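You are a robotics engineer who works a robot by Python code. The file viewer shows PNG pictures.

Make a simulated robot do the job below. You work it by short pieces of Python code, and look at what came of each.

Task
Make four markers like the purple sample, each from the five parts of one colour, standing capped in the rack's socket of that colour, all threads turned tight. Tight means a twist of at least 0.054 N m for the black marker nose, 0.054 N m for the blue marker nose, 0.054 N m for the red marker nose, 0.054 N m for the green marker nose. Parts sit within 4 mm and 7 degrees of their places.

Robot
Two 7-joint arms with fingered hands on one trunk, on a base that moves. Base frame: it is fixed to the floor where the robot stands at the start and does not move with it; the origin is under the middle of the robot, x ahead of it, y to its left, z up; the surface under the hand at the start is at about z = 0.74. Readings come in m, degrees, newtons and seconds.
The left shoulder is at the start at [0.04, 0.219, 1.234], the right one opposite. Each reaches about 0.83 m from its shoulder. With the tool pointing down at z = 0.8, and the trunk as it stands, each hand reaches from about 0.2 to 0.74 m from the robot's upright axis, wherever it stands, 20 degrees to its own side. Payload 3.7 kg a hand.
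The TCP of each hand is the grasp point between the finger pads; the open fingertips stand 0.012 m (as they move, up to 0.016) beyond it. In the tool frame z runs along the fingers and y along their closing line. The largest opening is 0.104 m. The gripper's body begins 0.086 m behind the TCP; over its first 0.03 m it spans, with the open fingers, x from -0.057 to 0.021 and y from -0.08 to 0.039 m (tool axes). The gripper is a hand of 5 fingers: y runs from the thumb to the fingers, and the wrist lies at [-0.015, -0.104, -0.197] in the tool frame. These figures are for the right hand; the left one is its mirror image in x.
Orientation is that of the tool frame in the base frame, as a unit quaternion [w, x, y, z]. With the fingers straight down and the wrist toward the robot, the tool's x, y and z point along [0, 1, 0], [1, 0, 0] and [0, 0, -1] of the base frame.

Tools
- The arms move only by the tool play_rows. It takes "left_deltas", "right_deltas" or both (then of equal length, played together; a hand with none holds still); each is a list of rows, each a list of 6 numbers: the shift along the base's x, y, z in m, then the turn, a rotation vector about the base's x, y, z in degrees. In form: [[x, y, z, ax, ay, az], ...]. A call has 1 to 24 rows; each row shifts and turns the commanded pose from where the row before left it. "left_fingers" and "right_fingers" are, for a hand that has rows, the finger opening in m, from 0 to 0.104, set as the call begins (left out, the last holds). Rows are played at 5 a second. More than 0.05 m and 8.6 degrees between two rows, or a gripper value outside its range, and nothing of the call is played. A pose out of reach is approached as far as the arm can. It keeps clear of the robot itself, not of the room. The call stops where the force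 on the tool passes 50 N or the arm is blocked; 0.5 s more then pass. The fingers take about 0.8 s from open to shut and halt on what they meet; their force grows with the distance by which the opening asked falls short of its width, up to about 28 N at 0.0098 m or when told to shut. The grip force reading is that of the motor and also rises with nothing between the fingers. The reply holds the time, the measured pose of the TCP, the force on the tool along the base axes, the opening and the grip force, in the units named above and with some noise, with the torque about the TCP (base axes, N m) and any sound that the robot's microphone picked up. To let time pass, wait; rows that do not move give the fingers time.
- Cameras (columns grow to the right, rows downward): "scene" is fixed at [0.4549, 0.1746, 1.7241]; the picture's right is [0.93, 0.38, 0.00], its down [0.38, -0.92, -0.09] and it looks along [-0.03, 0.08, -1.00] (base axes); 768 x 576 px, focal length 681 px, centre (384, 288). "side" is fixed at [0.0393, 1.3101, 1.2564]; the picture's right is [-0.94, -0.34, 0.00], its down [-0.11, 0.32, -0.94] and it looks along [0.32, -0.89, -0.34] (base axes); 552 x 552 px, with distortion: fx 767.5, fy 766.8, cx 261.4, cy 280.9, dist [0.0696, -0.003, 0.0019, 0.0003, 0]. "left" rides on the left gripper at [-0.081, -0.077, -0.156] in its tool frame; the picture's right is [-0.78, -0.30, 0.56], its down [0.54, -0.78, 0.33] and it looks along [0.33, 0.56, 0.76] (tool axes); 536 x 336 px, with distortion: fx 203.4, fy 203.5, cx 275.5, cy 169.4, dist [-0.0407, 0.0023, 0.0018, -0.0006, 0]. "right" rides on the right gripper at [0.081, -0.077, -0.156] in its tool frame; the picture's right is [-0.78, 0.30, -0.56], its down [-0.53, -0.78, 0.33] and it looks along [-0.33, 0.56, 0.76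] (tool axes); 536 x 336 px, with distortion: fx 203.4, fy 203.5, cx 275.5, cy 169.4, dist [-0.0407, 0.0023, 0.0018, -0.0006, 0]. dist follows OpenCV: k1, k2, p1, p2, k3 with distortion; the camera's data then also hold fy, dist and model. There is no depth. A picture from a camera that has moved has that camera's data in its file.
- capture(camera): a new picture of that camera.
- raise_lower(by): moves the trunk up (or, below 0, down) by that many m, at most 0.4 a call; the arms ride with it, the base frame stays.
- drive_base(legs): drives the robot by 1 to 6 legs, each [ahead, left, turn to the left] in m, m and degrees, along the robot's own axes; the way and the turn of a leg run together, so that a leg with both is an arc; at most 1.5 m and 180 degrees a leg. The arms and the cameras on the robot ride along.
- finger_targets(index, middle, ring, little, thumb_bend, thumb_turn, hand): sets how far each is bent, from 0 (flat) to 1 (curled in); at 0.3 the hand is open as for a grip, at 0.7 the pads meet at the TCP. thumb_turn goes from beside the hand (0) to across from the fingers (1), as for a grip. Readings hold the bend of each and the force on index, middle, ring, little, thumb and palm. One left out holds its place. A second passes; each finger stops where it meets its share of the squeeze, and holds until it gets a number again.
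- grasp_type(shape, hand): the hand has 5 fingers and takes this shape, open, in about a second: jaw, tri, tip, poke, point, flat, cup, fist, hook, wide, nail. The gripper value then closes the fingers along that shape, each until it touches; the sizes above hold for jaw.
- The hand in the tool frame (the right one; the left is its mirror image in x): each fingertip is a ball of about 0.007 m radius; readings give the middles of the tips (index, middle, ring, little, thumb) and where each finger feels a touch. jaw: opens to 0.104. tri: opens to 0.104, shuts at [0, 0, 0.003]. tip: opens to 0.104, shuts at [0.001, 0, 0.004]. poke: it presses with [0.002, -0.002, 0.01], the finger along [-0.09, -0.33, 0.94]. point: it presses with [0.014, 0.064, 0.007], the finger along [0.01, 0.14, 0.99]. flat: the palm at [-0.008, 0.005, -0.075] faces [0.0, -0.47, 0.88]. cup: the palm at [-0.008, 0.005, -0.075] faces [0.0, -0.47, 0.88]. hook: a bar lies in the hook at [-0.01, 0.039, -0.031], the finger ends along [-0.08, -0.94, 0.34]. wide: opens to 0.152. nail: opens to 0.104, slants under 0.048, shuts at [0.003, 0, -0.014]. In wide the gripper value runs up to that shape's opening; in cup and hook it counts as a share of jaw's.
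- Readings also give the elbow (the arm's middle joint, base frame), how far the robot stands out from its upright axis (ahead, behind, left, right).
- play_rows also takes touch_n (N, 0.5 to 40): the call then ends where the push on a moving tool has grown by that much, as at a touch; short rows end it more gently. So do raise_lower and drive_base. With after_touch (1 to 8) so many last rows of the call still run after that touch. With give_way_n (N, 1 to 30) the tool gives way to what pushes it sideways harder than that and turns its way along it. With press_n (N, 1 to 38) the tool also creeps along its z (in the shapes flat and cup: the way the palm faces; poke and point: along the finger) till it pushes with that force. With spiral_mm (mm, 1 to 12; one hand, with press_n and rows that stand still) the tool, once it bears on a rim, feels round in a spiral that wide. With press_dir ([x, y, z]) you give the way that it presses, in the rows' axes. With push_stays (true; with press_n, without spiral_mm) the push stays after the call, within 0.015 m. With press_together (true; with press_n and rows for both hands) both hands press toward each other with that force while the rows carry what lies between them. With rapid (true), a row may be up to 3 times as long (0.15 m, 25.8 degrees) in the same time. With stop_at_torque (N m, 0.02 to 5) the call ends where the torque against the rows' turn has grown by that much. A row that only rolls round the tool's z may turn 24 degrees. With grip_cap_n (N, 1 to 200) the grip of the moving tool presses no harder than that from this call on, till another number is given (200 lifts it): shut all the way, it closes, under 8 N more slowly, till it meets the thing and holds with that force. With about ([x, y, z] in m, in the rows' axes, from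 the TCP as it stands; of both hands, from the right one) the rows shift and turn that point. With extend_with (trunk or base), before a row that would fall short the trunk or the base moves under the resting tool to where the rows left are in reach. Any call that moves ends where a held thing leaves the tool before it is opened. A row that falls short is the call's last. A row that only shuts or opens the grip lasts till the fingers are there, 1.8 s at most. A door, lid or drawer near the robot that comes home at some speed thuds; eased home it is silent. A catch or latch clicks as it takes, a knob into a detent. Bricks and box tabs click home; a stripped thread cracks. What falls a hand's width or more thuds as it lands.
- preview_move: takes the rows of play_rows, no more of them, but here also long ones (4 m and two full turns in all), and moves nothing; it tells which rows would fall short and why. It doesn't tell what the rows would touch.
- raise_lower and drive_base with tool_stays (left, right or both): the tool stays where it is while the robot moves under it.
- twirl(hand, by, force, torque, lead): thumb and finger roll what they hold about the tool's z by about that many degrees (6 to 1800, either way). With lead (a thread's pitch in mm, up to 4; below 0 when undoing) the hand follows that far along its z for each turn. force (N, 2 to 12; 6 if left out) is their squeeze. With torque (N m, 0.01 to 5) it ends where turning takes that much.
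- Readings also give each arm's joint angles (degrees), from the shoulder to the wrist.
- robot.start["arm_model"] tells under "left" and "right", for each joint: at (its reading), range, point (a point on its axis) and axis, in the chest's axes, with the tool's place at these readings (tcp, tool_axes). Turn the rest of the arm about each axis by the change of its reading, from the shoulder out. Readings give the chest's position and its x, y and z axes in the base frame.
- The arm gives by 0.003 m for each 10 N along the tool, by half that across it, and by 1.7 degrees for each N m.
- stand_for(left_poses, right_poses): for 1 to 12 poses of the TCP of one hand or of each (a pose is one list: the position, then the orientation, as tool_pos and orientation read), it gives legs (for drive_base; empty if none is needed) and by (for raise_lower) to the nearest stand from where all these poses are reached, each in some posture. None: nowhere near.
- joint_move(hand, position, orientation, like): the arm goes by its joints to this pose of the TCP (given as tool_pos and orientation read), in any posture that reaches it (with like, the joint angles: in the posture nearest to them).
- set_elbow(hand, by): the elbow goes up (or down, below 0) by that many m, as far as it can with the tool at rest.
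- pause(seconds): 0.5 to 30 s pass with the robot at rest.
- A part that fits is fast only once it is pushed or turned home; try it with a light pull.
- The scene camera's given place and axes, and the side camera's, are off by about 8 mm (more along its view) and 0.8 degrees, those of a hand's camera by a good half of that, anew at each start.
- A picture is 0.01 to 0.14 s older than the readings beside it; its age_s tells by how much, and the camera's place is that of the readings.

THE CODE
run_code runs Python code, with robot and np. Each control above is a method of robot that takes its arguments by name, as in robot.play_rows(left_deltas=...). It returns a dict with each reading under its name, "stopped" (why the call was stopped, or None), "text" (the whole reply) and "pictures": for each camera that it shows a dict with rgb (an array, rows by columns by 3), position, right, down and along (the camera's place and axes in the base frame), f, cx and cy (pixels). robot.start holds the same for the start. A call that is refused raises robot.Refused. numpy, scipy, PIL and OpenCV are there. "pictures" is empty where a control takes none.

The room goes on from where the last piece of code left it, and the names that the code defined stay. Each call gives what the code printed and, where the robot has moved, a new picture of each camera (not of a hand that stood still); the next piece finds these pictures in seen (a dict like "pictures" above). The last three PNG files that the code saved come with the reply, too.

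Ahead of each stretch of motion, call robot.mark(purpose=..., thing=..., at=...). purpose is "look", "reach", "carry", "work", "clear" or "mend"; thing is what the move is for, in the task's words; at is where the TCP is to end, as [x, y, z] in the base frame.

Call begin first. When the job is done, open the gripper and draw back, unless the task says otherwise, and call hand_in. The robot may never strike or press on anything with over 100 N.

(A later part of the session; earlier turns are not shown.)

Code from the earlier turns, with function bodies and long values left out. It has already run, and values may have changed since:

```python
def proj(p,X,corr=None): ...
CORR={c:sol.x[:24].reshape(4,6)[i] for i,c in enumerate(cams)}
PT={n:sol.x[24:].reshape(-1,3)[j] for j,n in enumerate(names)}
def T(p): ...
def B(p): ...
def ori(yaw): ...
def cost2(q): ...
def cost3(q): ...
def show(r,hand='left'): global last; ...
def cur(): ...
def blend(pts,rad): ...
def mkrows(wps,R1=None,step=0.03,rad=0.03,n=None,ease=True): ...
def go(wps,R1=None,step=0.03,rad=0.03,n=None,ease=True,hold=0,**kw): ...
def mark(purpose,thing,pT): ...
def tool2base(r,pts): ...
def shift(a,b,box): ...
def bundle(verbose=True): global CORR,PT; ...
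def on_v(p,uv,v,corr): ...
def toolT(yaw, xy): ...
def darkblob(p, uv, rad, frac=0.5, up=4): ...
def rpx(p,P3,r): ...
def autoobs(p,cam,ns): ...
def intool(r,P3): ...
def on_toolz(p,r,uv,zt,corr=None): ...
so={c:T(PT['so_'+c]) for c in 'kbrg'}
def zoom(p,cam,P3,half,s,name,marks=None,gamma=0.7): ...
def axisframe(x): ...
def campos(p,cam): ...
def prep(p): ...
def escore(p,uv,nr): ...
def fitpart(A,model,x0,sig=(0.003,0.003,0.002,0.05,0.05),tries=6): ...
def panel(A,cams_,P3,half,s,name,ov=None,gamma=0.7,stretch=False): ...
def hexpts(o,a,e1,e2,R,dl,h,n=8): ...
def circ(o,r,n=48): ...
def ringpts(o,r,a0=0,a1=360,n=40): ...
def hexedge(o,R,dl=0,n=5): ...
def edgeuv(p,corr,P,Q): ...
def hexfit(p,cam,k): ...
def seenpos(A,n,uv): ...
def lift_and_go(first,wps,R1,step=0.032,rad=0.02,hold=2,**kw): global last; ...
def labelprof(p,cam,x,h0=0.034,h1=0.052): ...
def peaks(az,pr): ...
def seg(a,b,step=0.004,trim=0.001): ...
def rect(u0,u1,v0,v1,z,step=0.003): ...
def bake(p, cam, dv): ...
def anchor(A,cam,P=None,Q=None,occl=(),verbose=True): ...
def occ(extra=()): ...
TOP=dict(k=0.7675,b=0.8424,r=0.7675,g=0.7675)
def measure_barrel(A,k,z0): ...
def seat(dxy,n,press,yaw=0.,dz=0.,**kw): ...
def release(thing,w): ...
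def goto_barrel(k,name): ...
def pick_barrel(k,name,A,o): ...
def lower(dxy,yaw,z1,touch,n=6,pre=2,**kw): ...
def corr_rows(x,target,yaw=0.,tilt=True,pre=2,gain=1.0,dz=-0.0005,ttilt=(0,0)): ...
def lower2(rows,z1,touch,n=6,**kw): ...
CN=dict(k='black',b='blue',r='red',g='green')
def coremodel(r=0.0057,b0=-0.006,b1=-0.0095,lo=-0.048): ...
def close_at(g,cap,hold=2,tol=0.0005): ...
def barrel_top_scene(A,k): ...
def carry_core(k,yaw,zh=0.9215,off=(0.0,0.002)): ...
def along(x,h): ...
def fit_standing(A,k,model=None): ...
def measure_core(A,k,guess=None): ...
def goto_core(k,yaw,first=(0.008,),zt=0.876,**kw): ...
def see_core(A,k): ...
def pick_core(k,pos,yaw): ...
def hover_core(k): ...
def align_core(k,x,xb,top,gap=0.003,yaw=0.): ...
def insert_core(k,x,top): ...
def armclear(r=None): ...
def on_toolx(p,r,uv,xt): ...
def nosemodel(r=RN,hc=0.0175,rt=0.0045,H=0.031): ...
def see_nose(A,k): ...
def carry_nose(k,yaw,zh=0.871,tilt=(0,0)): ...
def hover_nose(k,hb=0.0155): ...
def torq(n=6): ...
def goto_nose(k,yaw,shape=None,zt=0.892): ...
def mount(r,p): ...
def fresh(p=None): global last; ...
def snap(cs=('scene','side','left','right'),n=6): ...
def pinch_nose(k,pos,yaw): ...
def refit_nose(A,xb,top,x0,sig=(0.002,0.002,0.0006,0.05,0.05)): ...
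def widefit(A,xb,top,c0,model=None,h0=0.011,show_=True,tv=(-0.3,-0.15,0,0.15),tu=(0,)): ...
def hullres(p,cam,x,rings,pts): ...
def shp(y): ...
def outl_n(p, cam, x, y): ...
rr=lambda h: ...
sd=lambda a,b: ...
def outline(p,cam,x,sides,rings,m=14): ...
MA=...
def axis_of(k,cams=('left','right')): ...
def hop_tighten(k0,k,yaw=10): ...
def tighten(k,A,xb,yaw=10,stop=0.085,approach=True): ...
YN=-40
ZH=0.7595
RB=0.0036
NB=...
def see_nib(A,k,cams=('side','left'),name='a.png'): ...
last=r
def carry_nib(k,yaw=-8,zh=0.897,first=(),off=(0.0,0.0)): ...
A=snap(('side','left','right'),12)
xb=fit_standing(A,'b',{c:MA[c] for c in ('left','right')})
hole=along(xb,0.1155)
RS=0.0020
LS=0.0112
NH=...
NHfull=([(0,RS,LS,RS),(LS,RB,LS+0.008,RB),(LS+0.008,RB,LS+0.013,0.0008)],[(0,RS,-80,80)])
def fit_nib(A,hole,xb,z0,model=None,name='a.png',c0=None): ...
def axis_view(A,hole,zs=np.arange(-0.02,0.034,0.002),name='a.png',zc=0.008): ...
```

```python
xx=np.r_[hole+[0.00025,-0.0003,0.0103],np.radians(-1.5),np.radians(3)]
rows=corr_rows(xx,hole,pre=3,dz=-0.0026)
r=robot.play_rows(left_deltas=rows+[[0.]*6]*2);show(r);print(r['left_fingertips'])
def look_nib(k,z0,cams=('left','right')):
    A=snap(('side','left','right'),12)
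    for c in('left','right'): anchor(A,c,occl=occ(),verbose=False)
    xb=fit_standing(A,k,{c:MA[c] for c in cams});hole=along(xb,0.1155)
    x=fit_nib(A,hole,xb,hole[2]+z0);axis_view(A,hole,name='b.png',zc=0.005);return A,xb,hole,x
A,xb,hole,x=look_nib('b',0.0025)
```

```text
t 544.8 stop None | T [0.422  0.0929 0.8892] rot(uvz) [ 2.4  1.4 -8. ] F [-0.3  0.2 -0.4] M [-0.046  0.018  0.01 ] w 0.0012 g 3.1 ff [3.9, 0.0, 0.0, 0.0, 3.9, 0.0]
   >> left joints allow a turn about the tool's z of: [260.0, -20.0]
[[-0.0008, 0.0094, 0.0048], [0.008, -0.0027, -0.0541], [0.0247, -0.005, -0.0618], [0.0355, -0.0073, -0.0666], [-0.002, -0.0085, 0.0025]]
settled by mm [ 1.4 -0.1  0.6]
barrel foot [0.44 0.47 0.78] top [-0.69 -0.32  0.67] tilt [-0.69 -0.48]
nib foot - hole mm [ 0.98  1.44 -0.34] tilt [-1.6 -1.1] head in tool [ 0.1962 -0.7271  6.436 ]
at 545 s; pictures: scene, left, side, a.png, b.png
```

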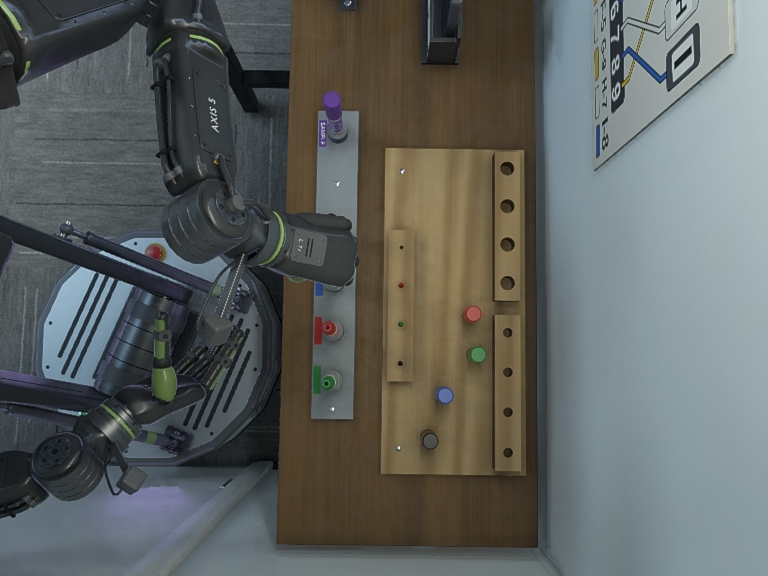

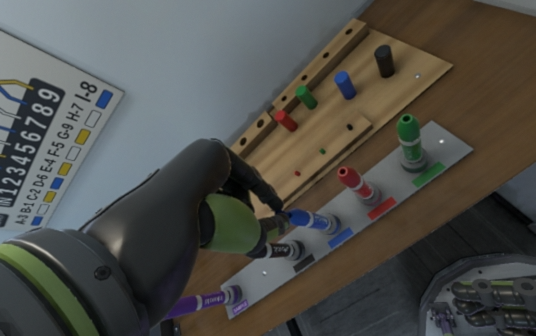

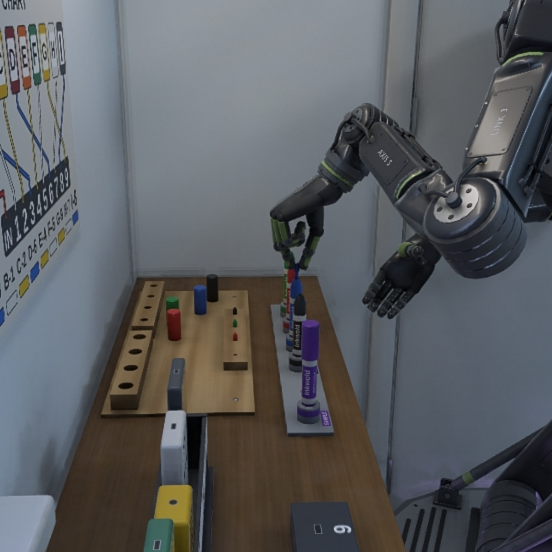

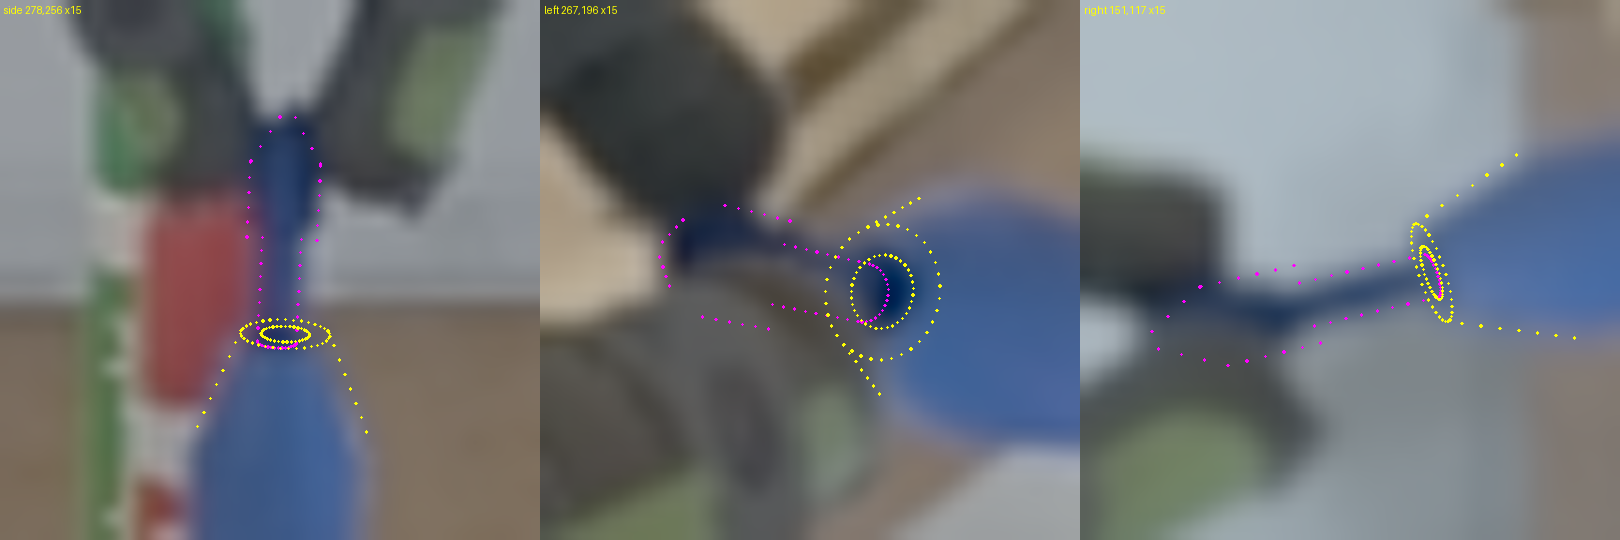

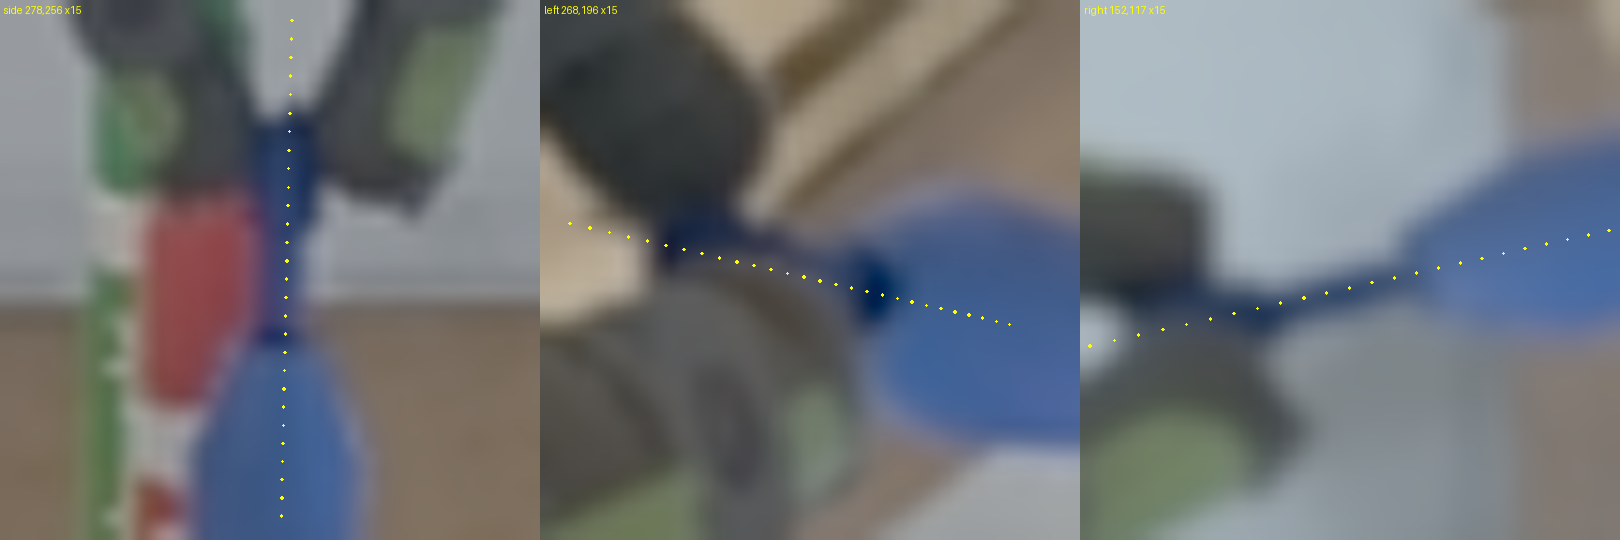

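```python
r=robot.play_rows(left_deltas=[[0,0,-0.0015,0,0,0]]*9,touch_n=3);show(r);print(r['left_fingertips'])
A=snap(('side','left','right'),12);last=r
for c in('left','right'): anchor(A,c,occl=occ(),verbose=False)
axis_view(A,hole,name='b.png',zc=0.003)
```

```text
t 547.1 stop None | T [0.4221 0.0926 0.8775] rot(uvz) [ 2.4  1.4 -8. ] F [-0.6 -0.1  0.6] M [-0.004 -0.009 -0.01 ] w 0.0012 g 2.9 ff [3.9, 0.0, 0.1, 0.1, 4.2, 0.0]
   >> left joints allow a turn about the tool's z of: [260.0, -30.0]
   >> heard: snap
[[-0.0008, 0.0094, 0.0048], [0.008, -0.0027, -0.0541], [0.0247, -0.005, -0.0618], [0.0355, -0.0073, -0.0666], [0.0002, -0.0089, 0.0034]]
settled by mm [ 0.9  0.1 -0. ]
at 547 s; pictures: scene, left, side, b.png
```

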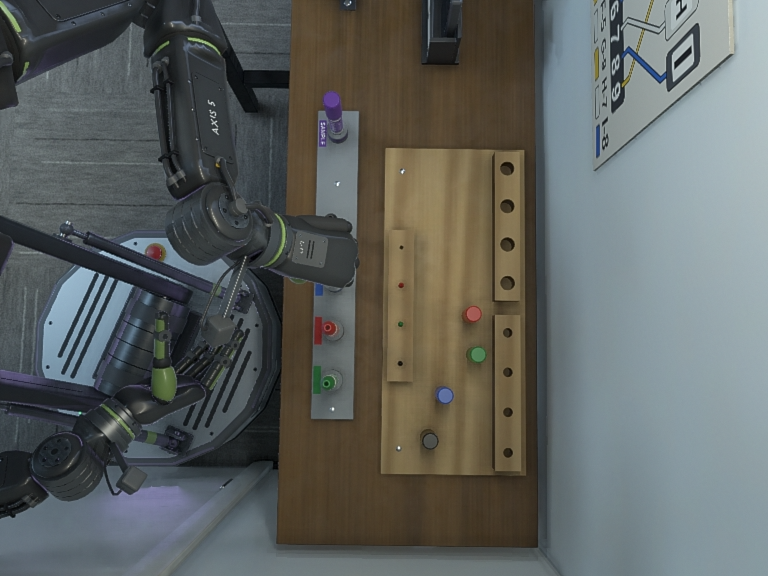

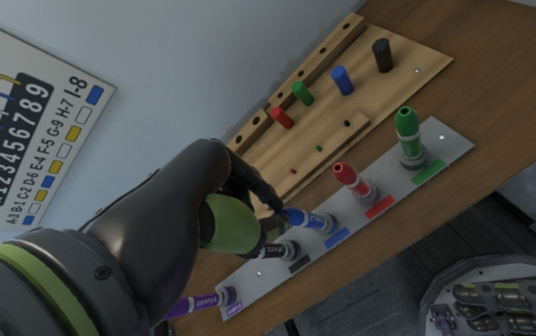

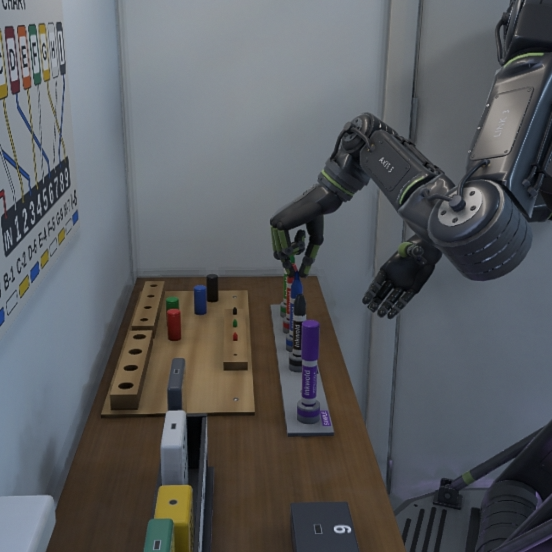

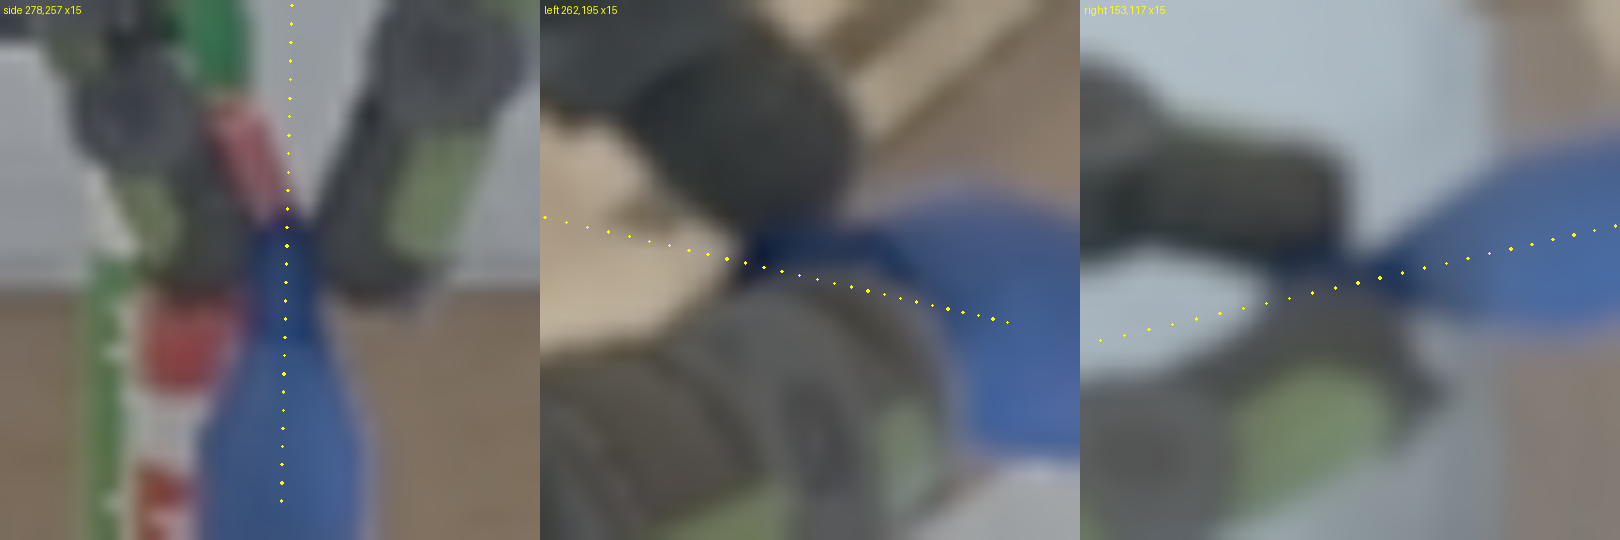

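```python
mark('work','blue marker nib',cur()[0])
r=robot.play_rows(left_deltas=[[0,0,-0.0006,0,0,0]]*2+[[0.]*6],touch_n=4);show(r)
z_press=cur()[0][2]
r=robot.play_rows(left_deltas=[[0,0,0.0015,0,0,0]]*3+[[0.]*6]);show(r)
A=snap(('side','left','right'),10);last=r
for c in('left','right'): anchor(A,c,occl=occ(),verbose=False)
MBo={'left':([(0.031,0.0095,0.075,0.0095)],[(0.031,0.0095,-60,60),(0.077,0.0095,-60,60),(0.0852,0.0083,-60,60)]),'right':MA['right']}
def lift_of(A,k):
    res=[]
    for dz in (0,0.0015,0.003):
        xx=fitpart(A,MBo,[so[k][0],so[k][1],0.7488+dz,0,0],sig=(0.0006,0.0006,0.002,0.02,0.02),tries=2);res.append((sum(escore(A[c],*outline(A[c],c,xx,*MBo[c])) for c in MBo),xx))
    xx=max(res,key=lambda t:t[0])[1];print(k,'marker foot vs seat mm',((xx[:3]-[*so[k][:2],0.7488])*1000).round(2),'tilt',np.degrees(xx[3:]).round(2));return xx
xx=lift_of(A,'b');axis_view(A,hole,name='b.png',zc=0.003)
```

```text
t 547.9 stop None | T [0.4227 0.0931 0.8773] rot(uvz) [ 2.4  1.4 -8. ] F [0.6 0.3 1.8] M [ 0.017 -0.039  0.03 ] w 0.0015 g 2.9 ff [4.1, 0.0, 0.1, 0.0, 4.6, 0.1]
   >> left joints allow a turn about the tool's z of: [260.0, -30.0]
t 548.9 stop None | T [0.4235 0.0923 0.8787] rot(uvz) [ 2.4  1.4 -8. ] F [-1.  -0.1  0.9] M [-0.017  0.039  0.   ] w 0.0 g 3.5 ff [4.1, 0.1, 0.1, 0.1, 3.9, 0.0]
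   >> left joints allow a turn about the tool's z of: [260.0, -30.0]
settled by mm [-0.6  1.8  0.9]
b marker foot vs seat mm [0.27 0.4  2.27] tilt [-0.8  0.2]
at 549 s; pictures: scene, side, b.png
```

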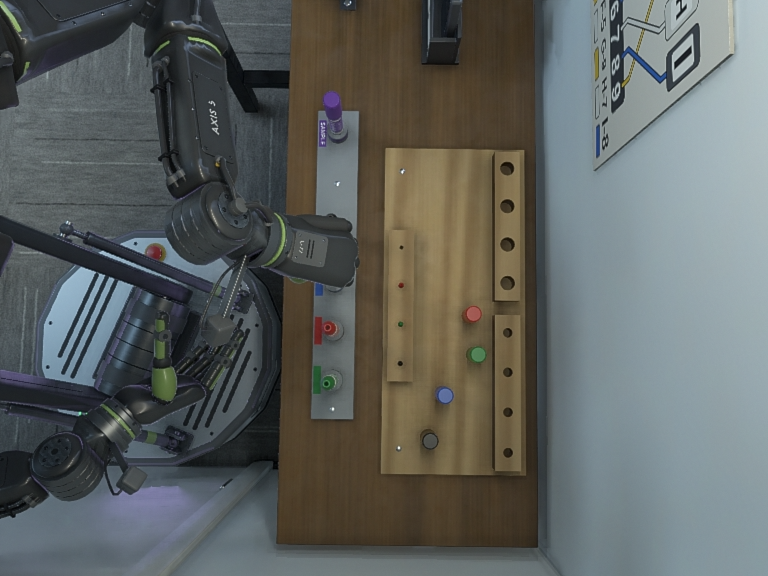

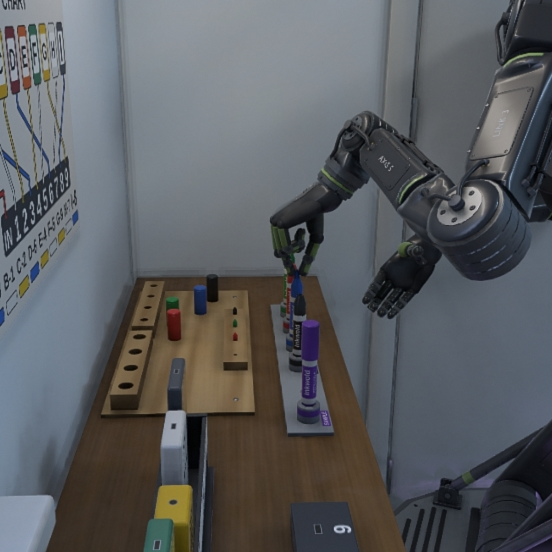

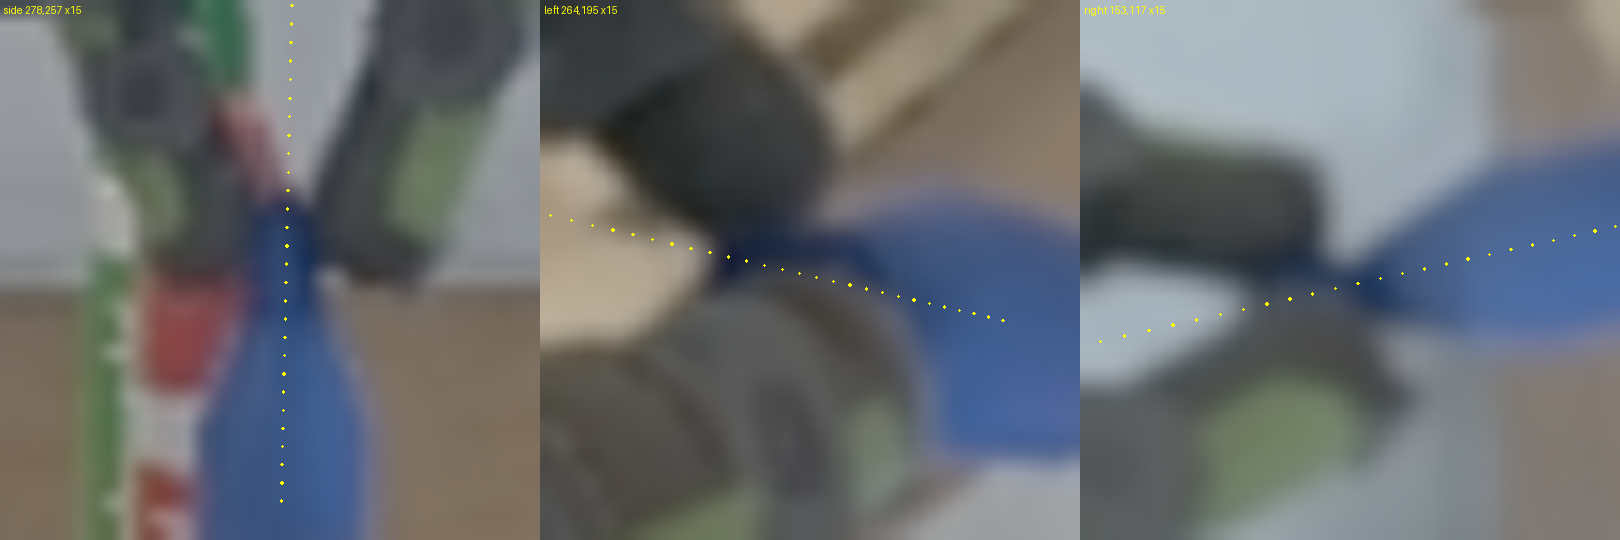

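```python
TOP['b']=0.8775
def setback(thing,dz=0.0042,w=0.02):
    r=robot.play_rows(left_deltas=[[0,0,-dz/3,0,0,0]]*3+[[0.]*6],touch_n=3);show(r)
    release(thing,w)
def goto_nib(k):
    p0,_=cur();pos=T(PT['ni_'+k])+[0.0004,0.0004,0];g=pos-toolT(YN,(0.0003,-0.0005));g[2]=0.777
    mark('reach',CN[k]+' marker nib',[g[0],g[1],0.773])
    d=(p0-g)*[1,1,0];d/=np.linalg.norm(d)
    r=lift_and_go([0.008,0.012],[[p0[0]+0.003,p0[1],0.905],g+d*0.015+[0,0,0.118],g+[0,0,0.04],g],ori(YN),step=0.028,rad=0.03,hold=2,left_fingers=0.02)
    print(r['left_fingertips']);armclear()
    A=snap(('side','left','right'),12);anchor(A,'right',occl=occ(),verbose=False);globals()['last']=r
    tips=tool2base(last,last['left_fingertips'])[[0,4]]
    ov={c:[((255,255,0),proj(A[c],tips,CORR[c]))]+([((255,0,255),outline(A[c],c,np.r_[pos[:2],ZH,0,0],*NB[c])[0])] if c!='left' else []) for c in NB}
    panel(A,['side','left','right'],B(np.r_[pos[:2],ZH+0.008]),24,11,'a.png',ov,gamma=0.55);print('nib in tool by readings',intool(last,B(np.r_[pos[:2],ZH+0.008]))*1000);return A,pos
setback('blue marker nib')
A,pos=goto_nib('r')
```

```text
t 550.1 stop None | T [0.4218 0.0938 0.8766] rot(uvz) [ 2.4  1.4 -8. ] F [0.5 0.5 2.2] M [-0.013 -0.006 -0.02 ] w 0.0005 g 3.0 ff [4.0, 0.0, 0.0, 0.0, 4.3, 0.0]
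   >> left joints allow a turn about the tool's z of: [260.0, -30.0]
t 551.4 stop None | T [0.4228 0.092  0.8748] rot(uvz) [ 2.4  1.4 -8. ] F [-0.2  0.2  0.3] M [-0.019  0.007 -0.01 ] w 0.02 g 0.1 ff [0.0, 0.0, 0.0, 0.0, 0.1, 0.1]
   >> left joints allow a turn about the tool's z of: [260.0, -30.0]
t 554.7 stop None | T [0.5184 0.0876 0.7765] rot(uvz) [  0.4   0.1 -39.7] F [-0.7  0.5  0.4] M [-0.013 -0.006 -0.02 ] w 0.02 g 0.1 ff [0.1, 0.1, 0.0, 0.0, 0.0, 0.0]
   >> left joints allow a turn about the tool's z of: [180.0, -220.0]
[[0.0, 0.0181, 0.0039], [0.0076, -0.0034, -0.0477], [0.0246, -0.0067, -0.0564], [0.0362, -0.008, -0.0618], [-0.0006, -0.0176, 0.0035]]
forearm axis to tops [('samp', 0.139), ('k', 0.113), ('b', 0.123), ('r', 0.181), ('g', 0.24)]
settled by mm [-0.2  1.6 -1.1]
nib in tool by readings [-0.0472  0.0434  8.9998]
at 555 s; pictures: scene, left, side, a.png
```

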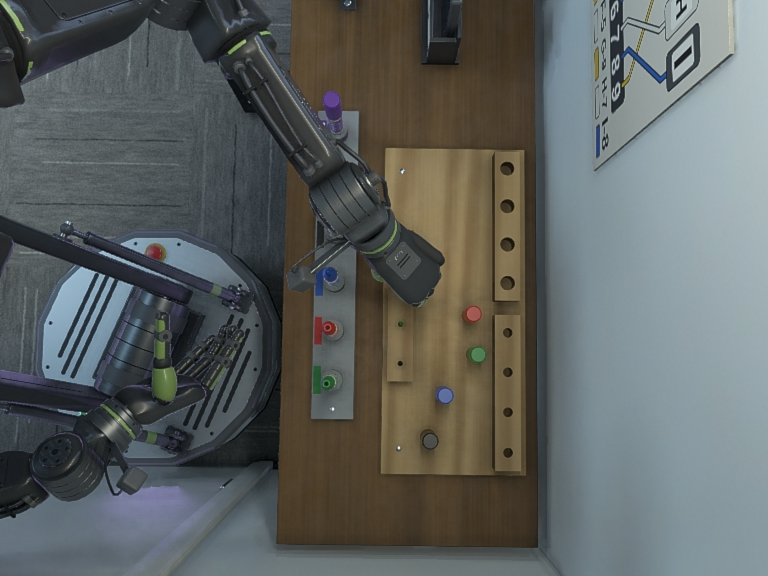

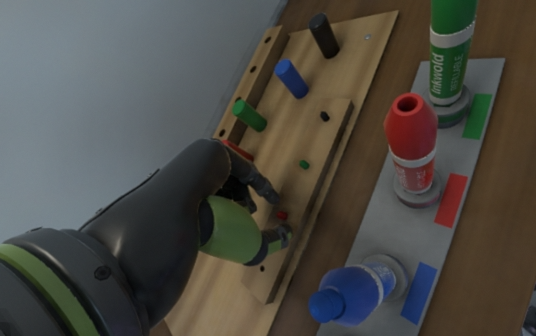

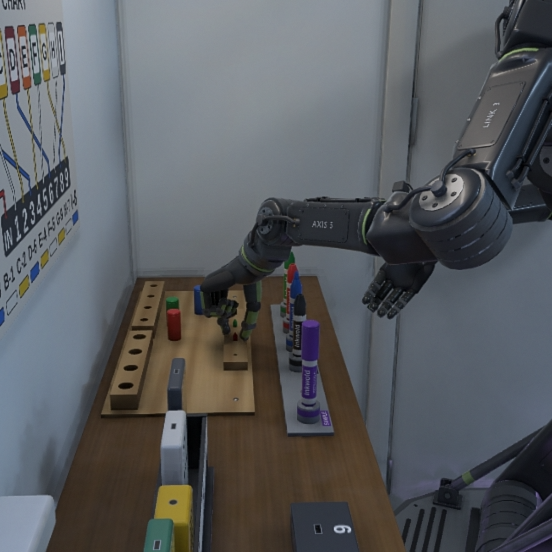

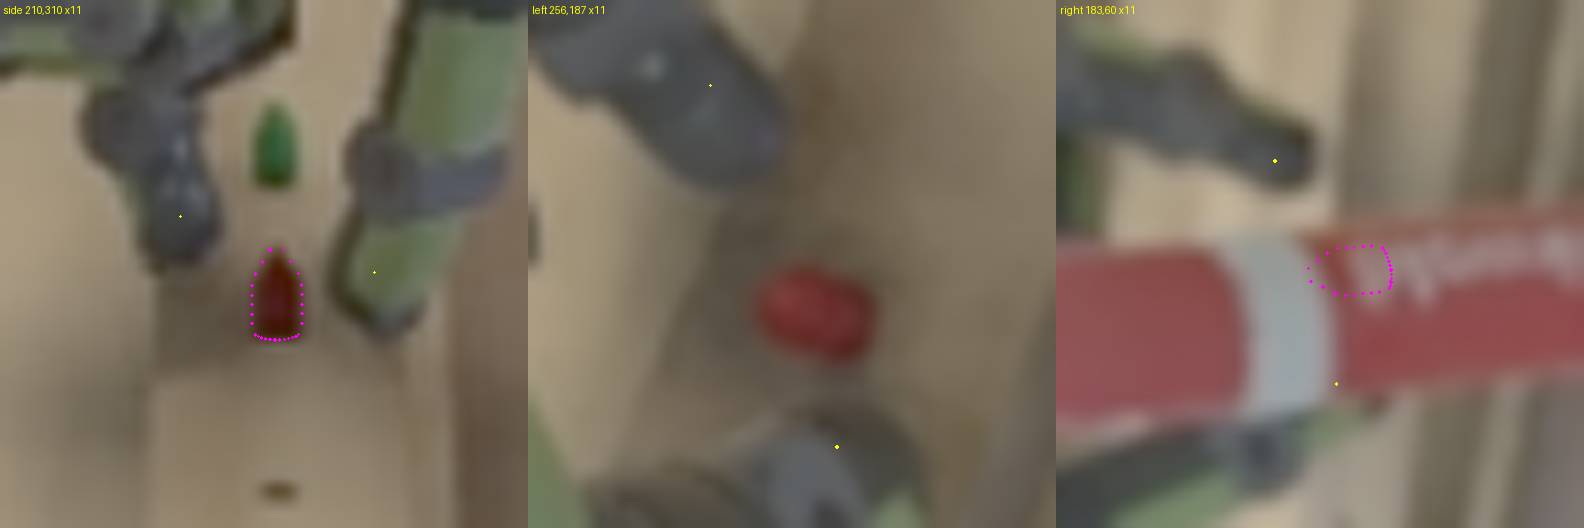

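```python
def pinch_nib(k,dxy=(0,0),z1=0.7735):
    p0,_=cur();d=B(np.array([dxy[0],dxy[1],z1-p0[2]]))
    r=robot.play_rows(left_deltas=[[float(v)/2 for v in d]+[0,0,0]]*2+[[0.]*6]*2,press_n=1.5);show(r)
    r=robot.play_rows(left_deltas=[[0.]*6]*5,left_fingers=0.0,grip_cap_n=6);show(r);print(r['left_fingertips'])
    A=snap(('side','left','right'),8);globals()['last']=r
    panel(A,['side','left','right'],B(np.r_[T(PT['ni_'+k])[:2],0.767]),24,11,'a.png',gamma=0.5)
pinch_nib('r',(0.0002,0.0002))
```

```text
t 555.7 stop None | T [0.5199 0.089  0.7736] rot(uvz) [  0.4   0.1 -39.7] F [0.6 0.9 1.9] M [-0.069 -0.037  0.03 ] w 0.02 g 0.0 ff [2.0, 0.1, 0.1, 0.0, 0.0, 0.0]
   >> left joints allow a turn about the tool's z of: [180.0, -220.0]
t 557.9 stop None | T [0.5196 0.0882 0.7731] rot(uvz) [  0.3   0.2 -39.7] F [0.9 0.4 1.7] M [-0.028 -0.043  0.   ] w 0.0013 g 5.8 ff [7.6, 0.1, 0.1, 0.0, 5.9, 0.1]
   >> left joints allow a turn about the tool's z of: [180.0, -220.0]
[[-0.0016, 0.0063, 0.0051], [0.0081, -0.003, -0.0569], [0.0251, -0.0061, -0.0647], [0.0358, -0.0056, -0.0683], [0.0005, -0.0101, 0.0037]]
settled by mm [-1.   0.2 -0.6]
at 558 s; pictures: scene, left, side, a.png
```

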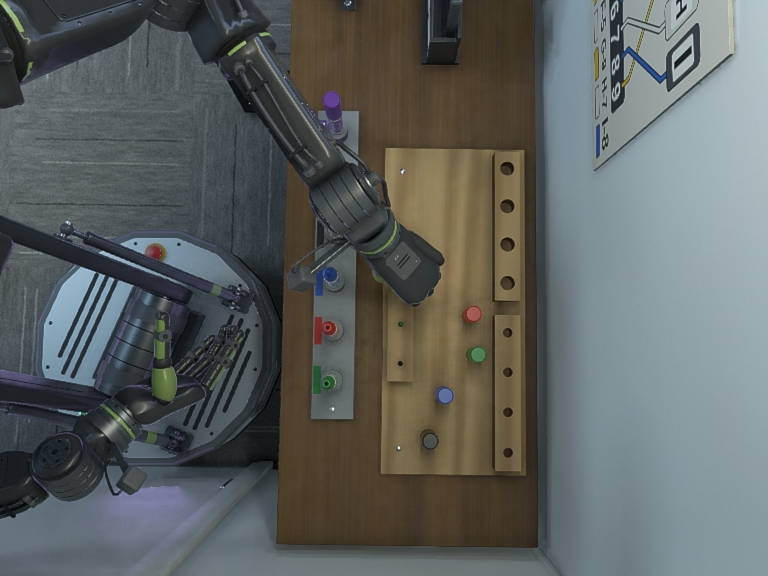

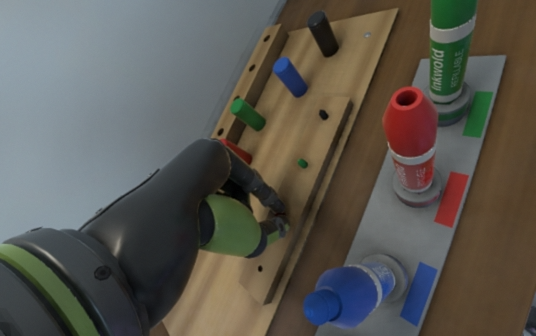

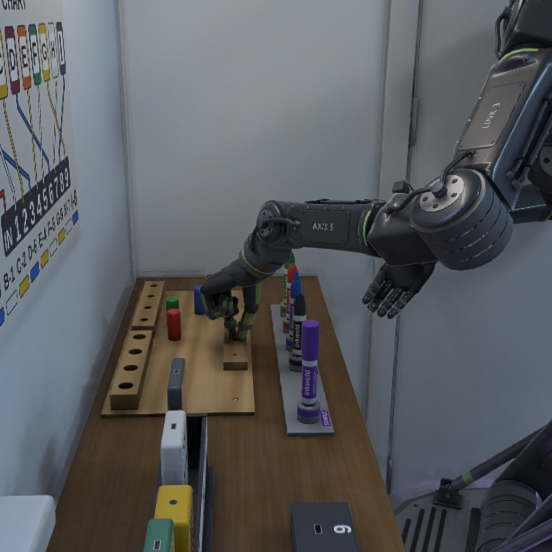

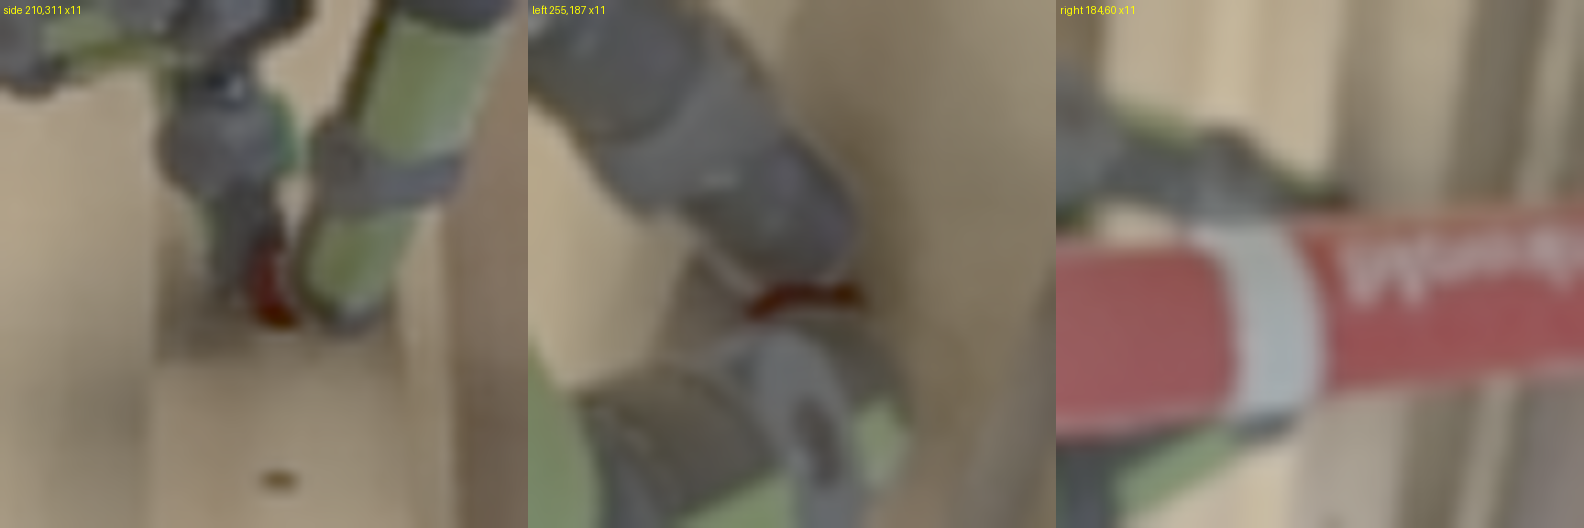

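```python
def take_nib(k,zh=0.8935):
    mark('carry',CN[k]+' marker nib',[so[k][0],so[k][1],0.877])
    r=robot.play_rows(left_deltas=[[0,0,d,0,0,0] for d in (0.003,0.005,0.008,0.012)]);show(r);print(r['left_fingertips'])
    assert min(r['left_finger forces'][0],r['left_finger forces'][4])>2,'grip weak'
    carry_nib(k,zh=zh,off=(0.0003,-0.0005))
take_nib('r')
A,xb,hole,x=look_nib('r',0.005)
```

```text
t 559.2 stop None | T [0.5188 0.0876 0.8003] rot(uvz) [  0.4   0.1 -39.7] F [-0.2 -0.7 -1.2] M [ 0.006 -0.013  0.01 ] w 0.0004 g 3.6 ff [4.4, 0.0, 0.1, 0.0, 4.4, 0.0]
   >> left joints allow a turn about the tool's z of: [180.0, -150.0]
[[-0.0021, 0.0036, 0.0037], [0.0091, -0.0033, -0.0549], [0.025, -0.0061, -0.0623], [0.0363, -0.0066, -0.0668], [-0.0013, -0.0131, 0.0038]]
t 562.1 stop None | T [0.4254 0.0239 0.8931] rot(uvz) [-0.2  0.1 -8.2] F [ 0.5 -0.4  0.3] M [0. 0. 0.] w 0.0004 g 2.4 ff [3.7, 0.0, 0.0, 0.0, 3.9, 0.1]
   >> left joints allow a turn about the tool's z of: [260.0, -20.0]
[[-0.0018, 0.0051, 0.0042], [0.0091, -0.0033, -0.0549], [0.025, -0.0045, -0.0613], [0.036, -0.0065, -0.0673], [0.0003, -0.0124, 0.0041]] [17.3, 37.1, -41.5, 132.1, 7.5, -98.9, 63.4]
settled by mm [-0.  -0.   1.6]
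barrel foot [ 0.6  -0.03  0.72] top [-0.26  0.07  0.61] tilt [-0.52  0.06]
nib foot - hole mm [-0.78  1.94  4.07] tilt [-3.3  3.2] head in tool [ 1.3496 -4.7655  6.9537]
at 562 s; pictures: scene, left, side, a.png, b.png
```

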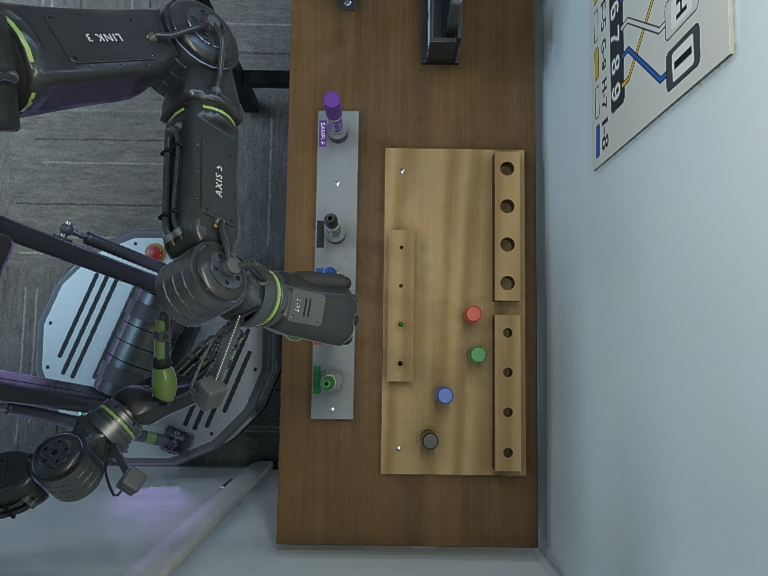

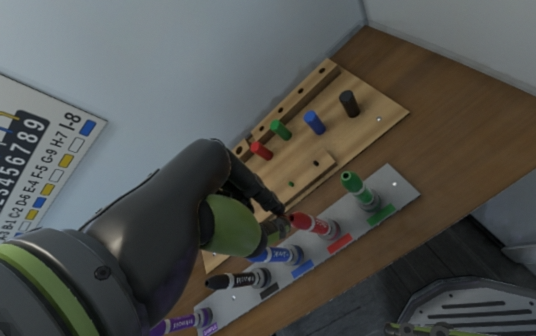

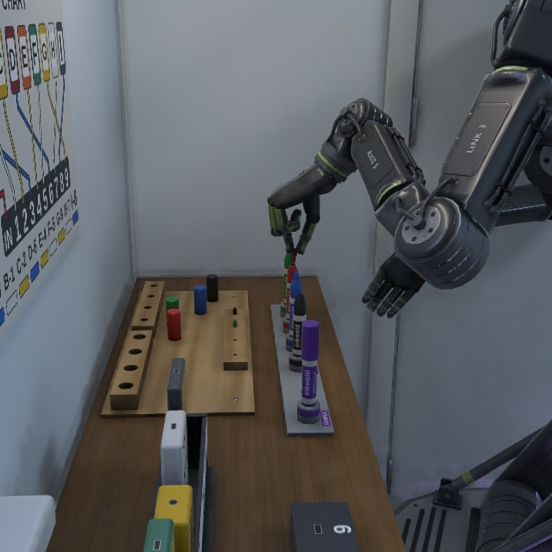

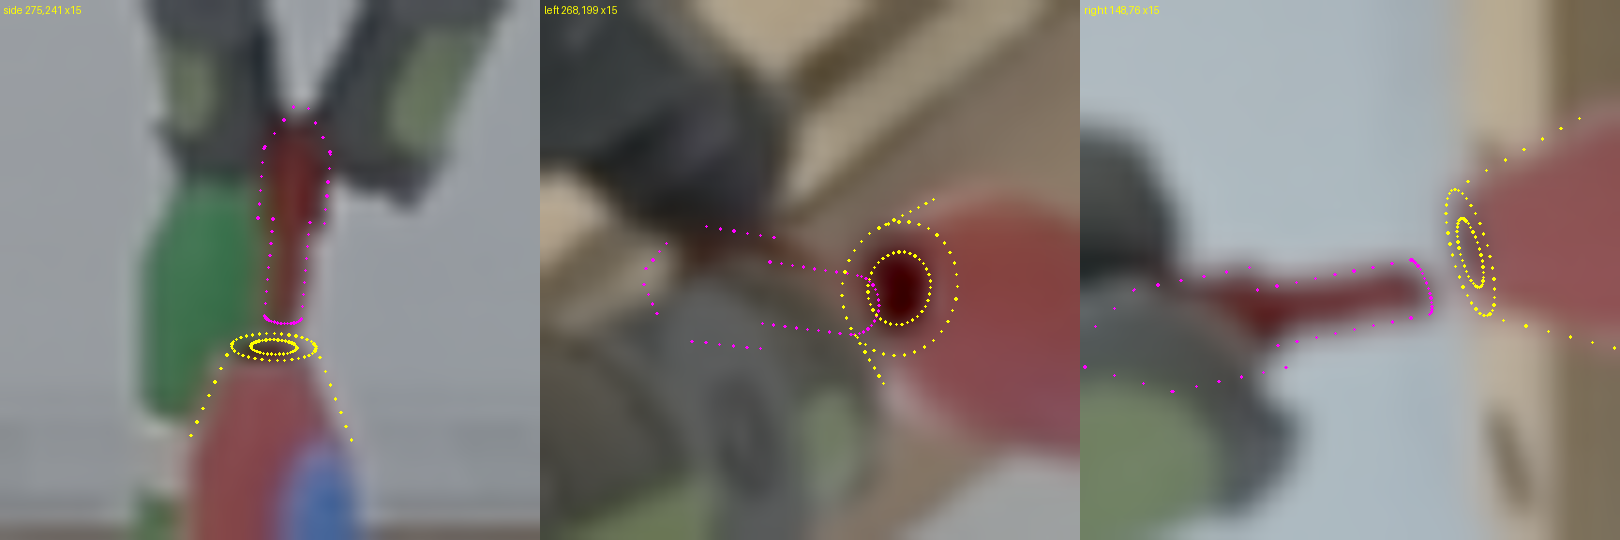

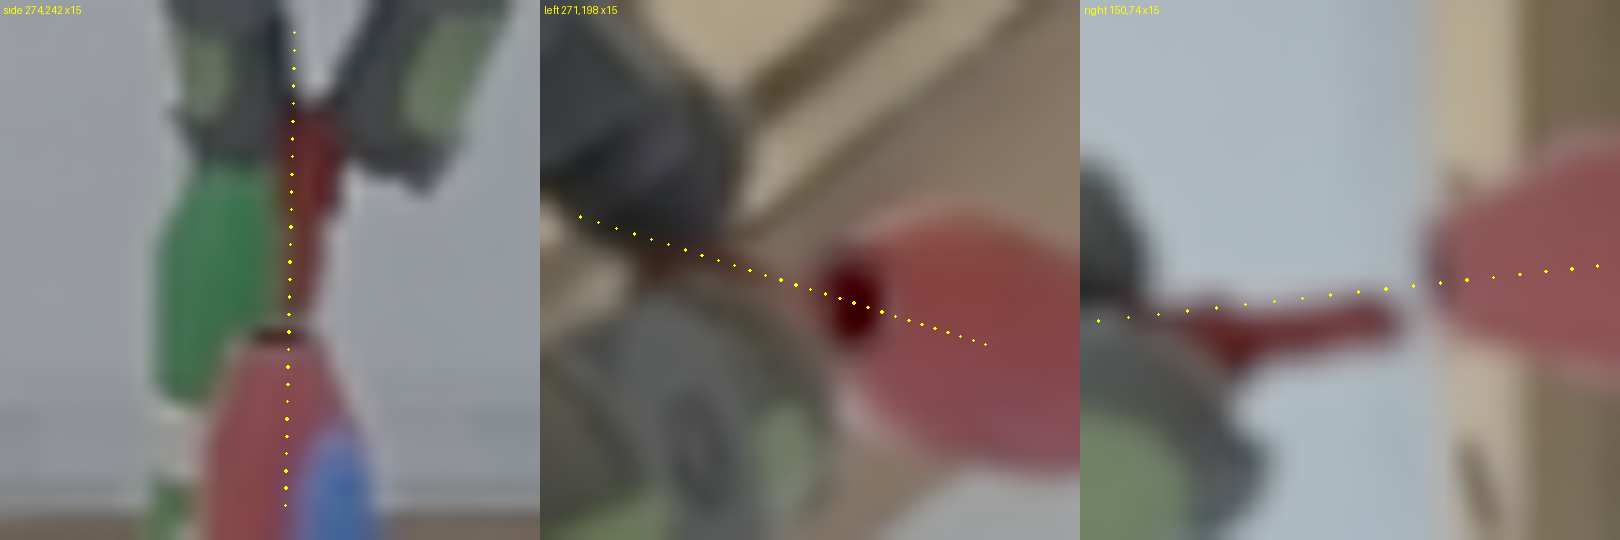

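```python
xx=np.r_[hole+[-0.0013,0.0019,0.004],np.radians(-2.5),np.radians(2)]
rows=corr_rows(xx,hole,pre=3,dz=-0.0005)
r=robot.play_rows(left_deltas=rows+[[0.]*6]*2);show(r);print(r['left_fingertips'])
A,xb,hole,x=look_nib('r',0.0025)
```

```text
t 563.5 stop None | T [0.4271 0.0199 0.8904] rot(uvz) [ 1.5  2.7 -8.3] F [ 0.1 -0.7  0.2] M [-0.002  0.022 -0.04 ] w 0.0004 g 3.3 ff [3.6, 0.0, 0.1, 0.0, 3.9, 0.1]
   >> left joints allow a turn about the tool's z of: [250.0, -20.0]
[[-0.0006, 0.0046, 0.004], [0.0091, -0.0033, -0.0549], [0.025, -0.0045, -0.0613], [0.036, -0.0065, -0.0673], [0.0003, -0.0124, 0.0041]]
settled by mm [1.  1.9 0.2]
barrel foot [0.82 0.87 0.84] top [-0.98 -0.85  0.7 ] tilt [-1.1  -1.05]
nib foot - hole mm [ 1.49  1.35 -0.97] tilt [-1.3  1.3] head in tool [ 0.6337 -5.03    8.0055]
at 564 s; pictures: scene, left, side, a.png, b.png
```

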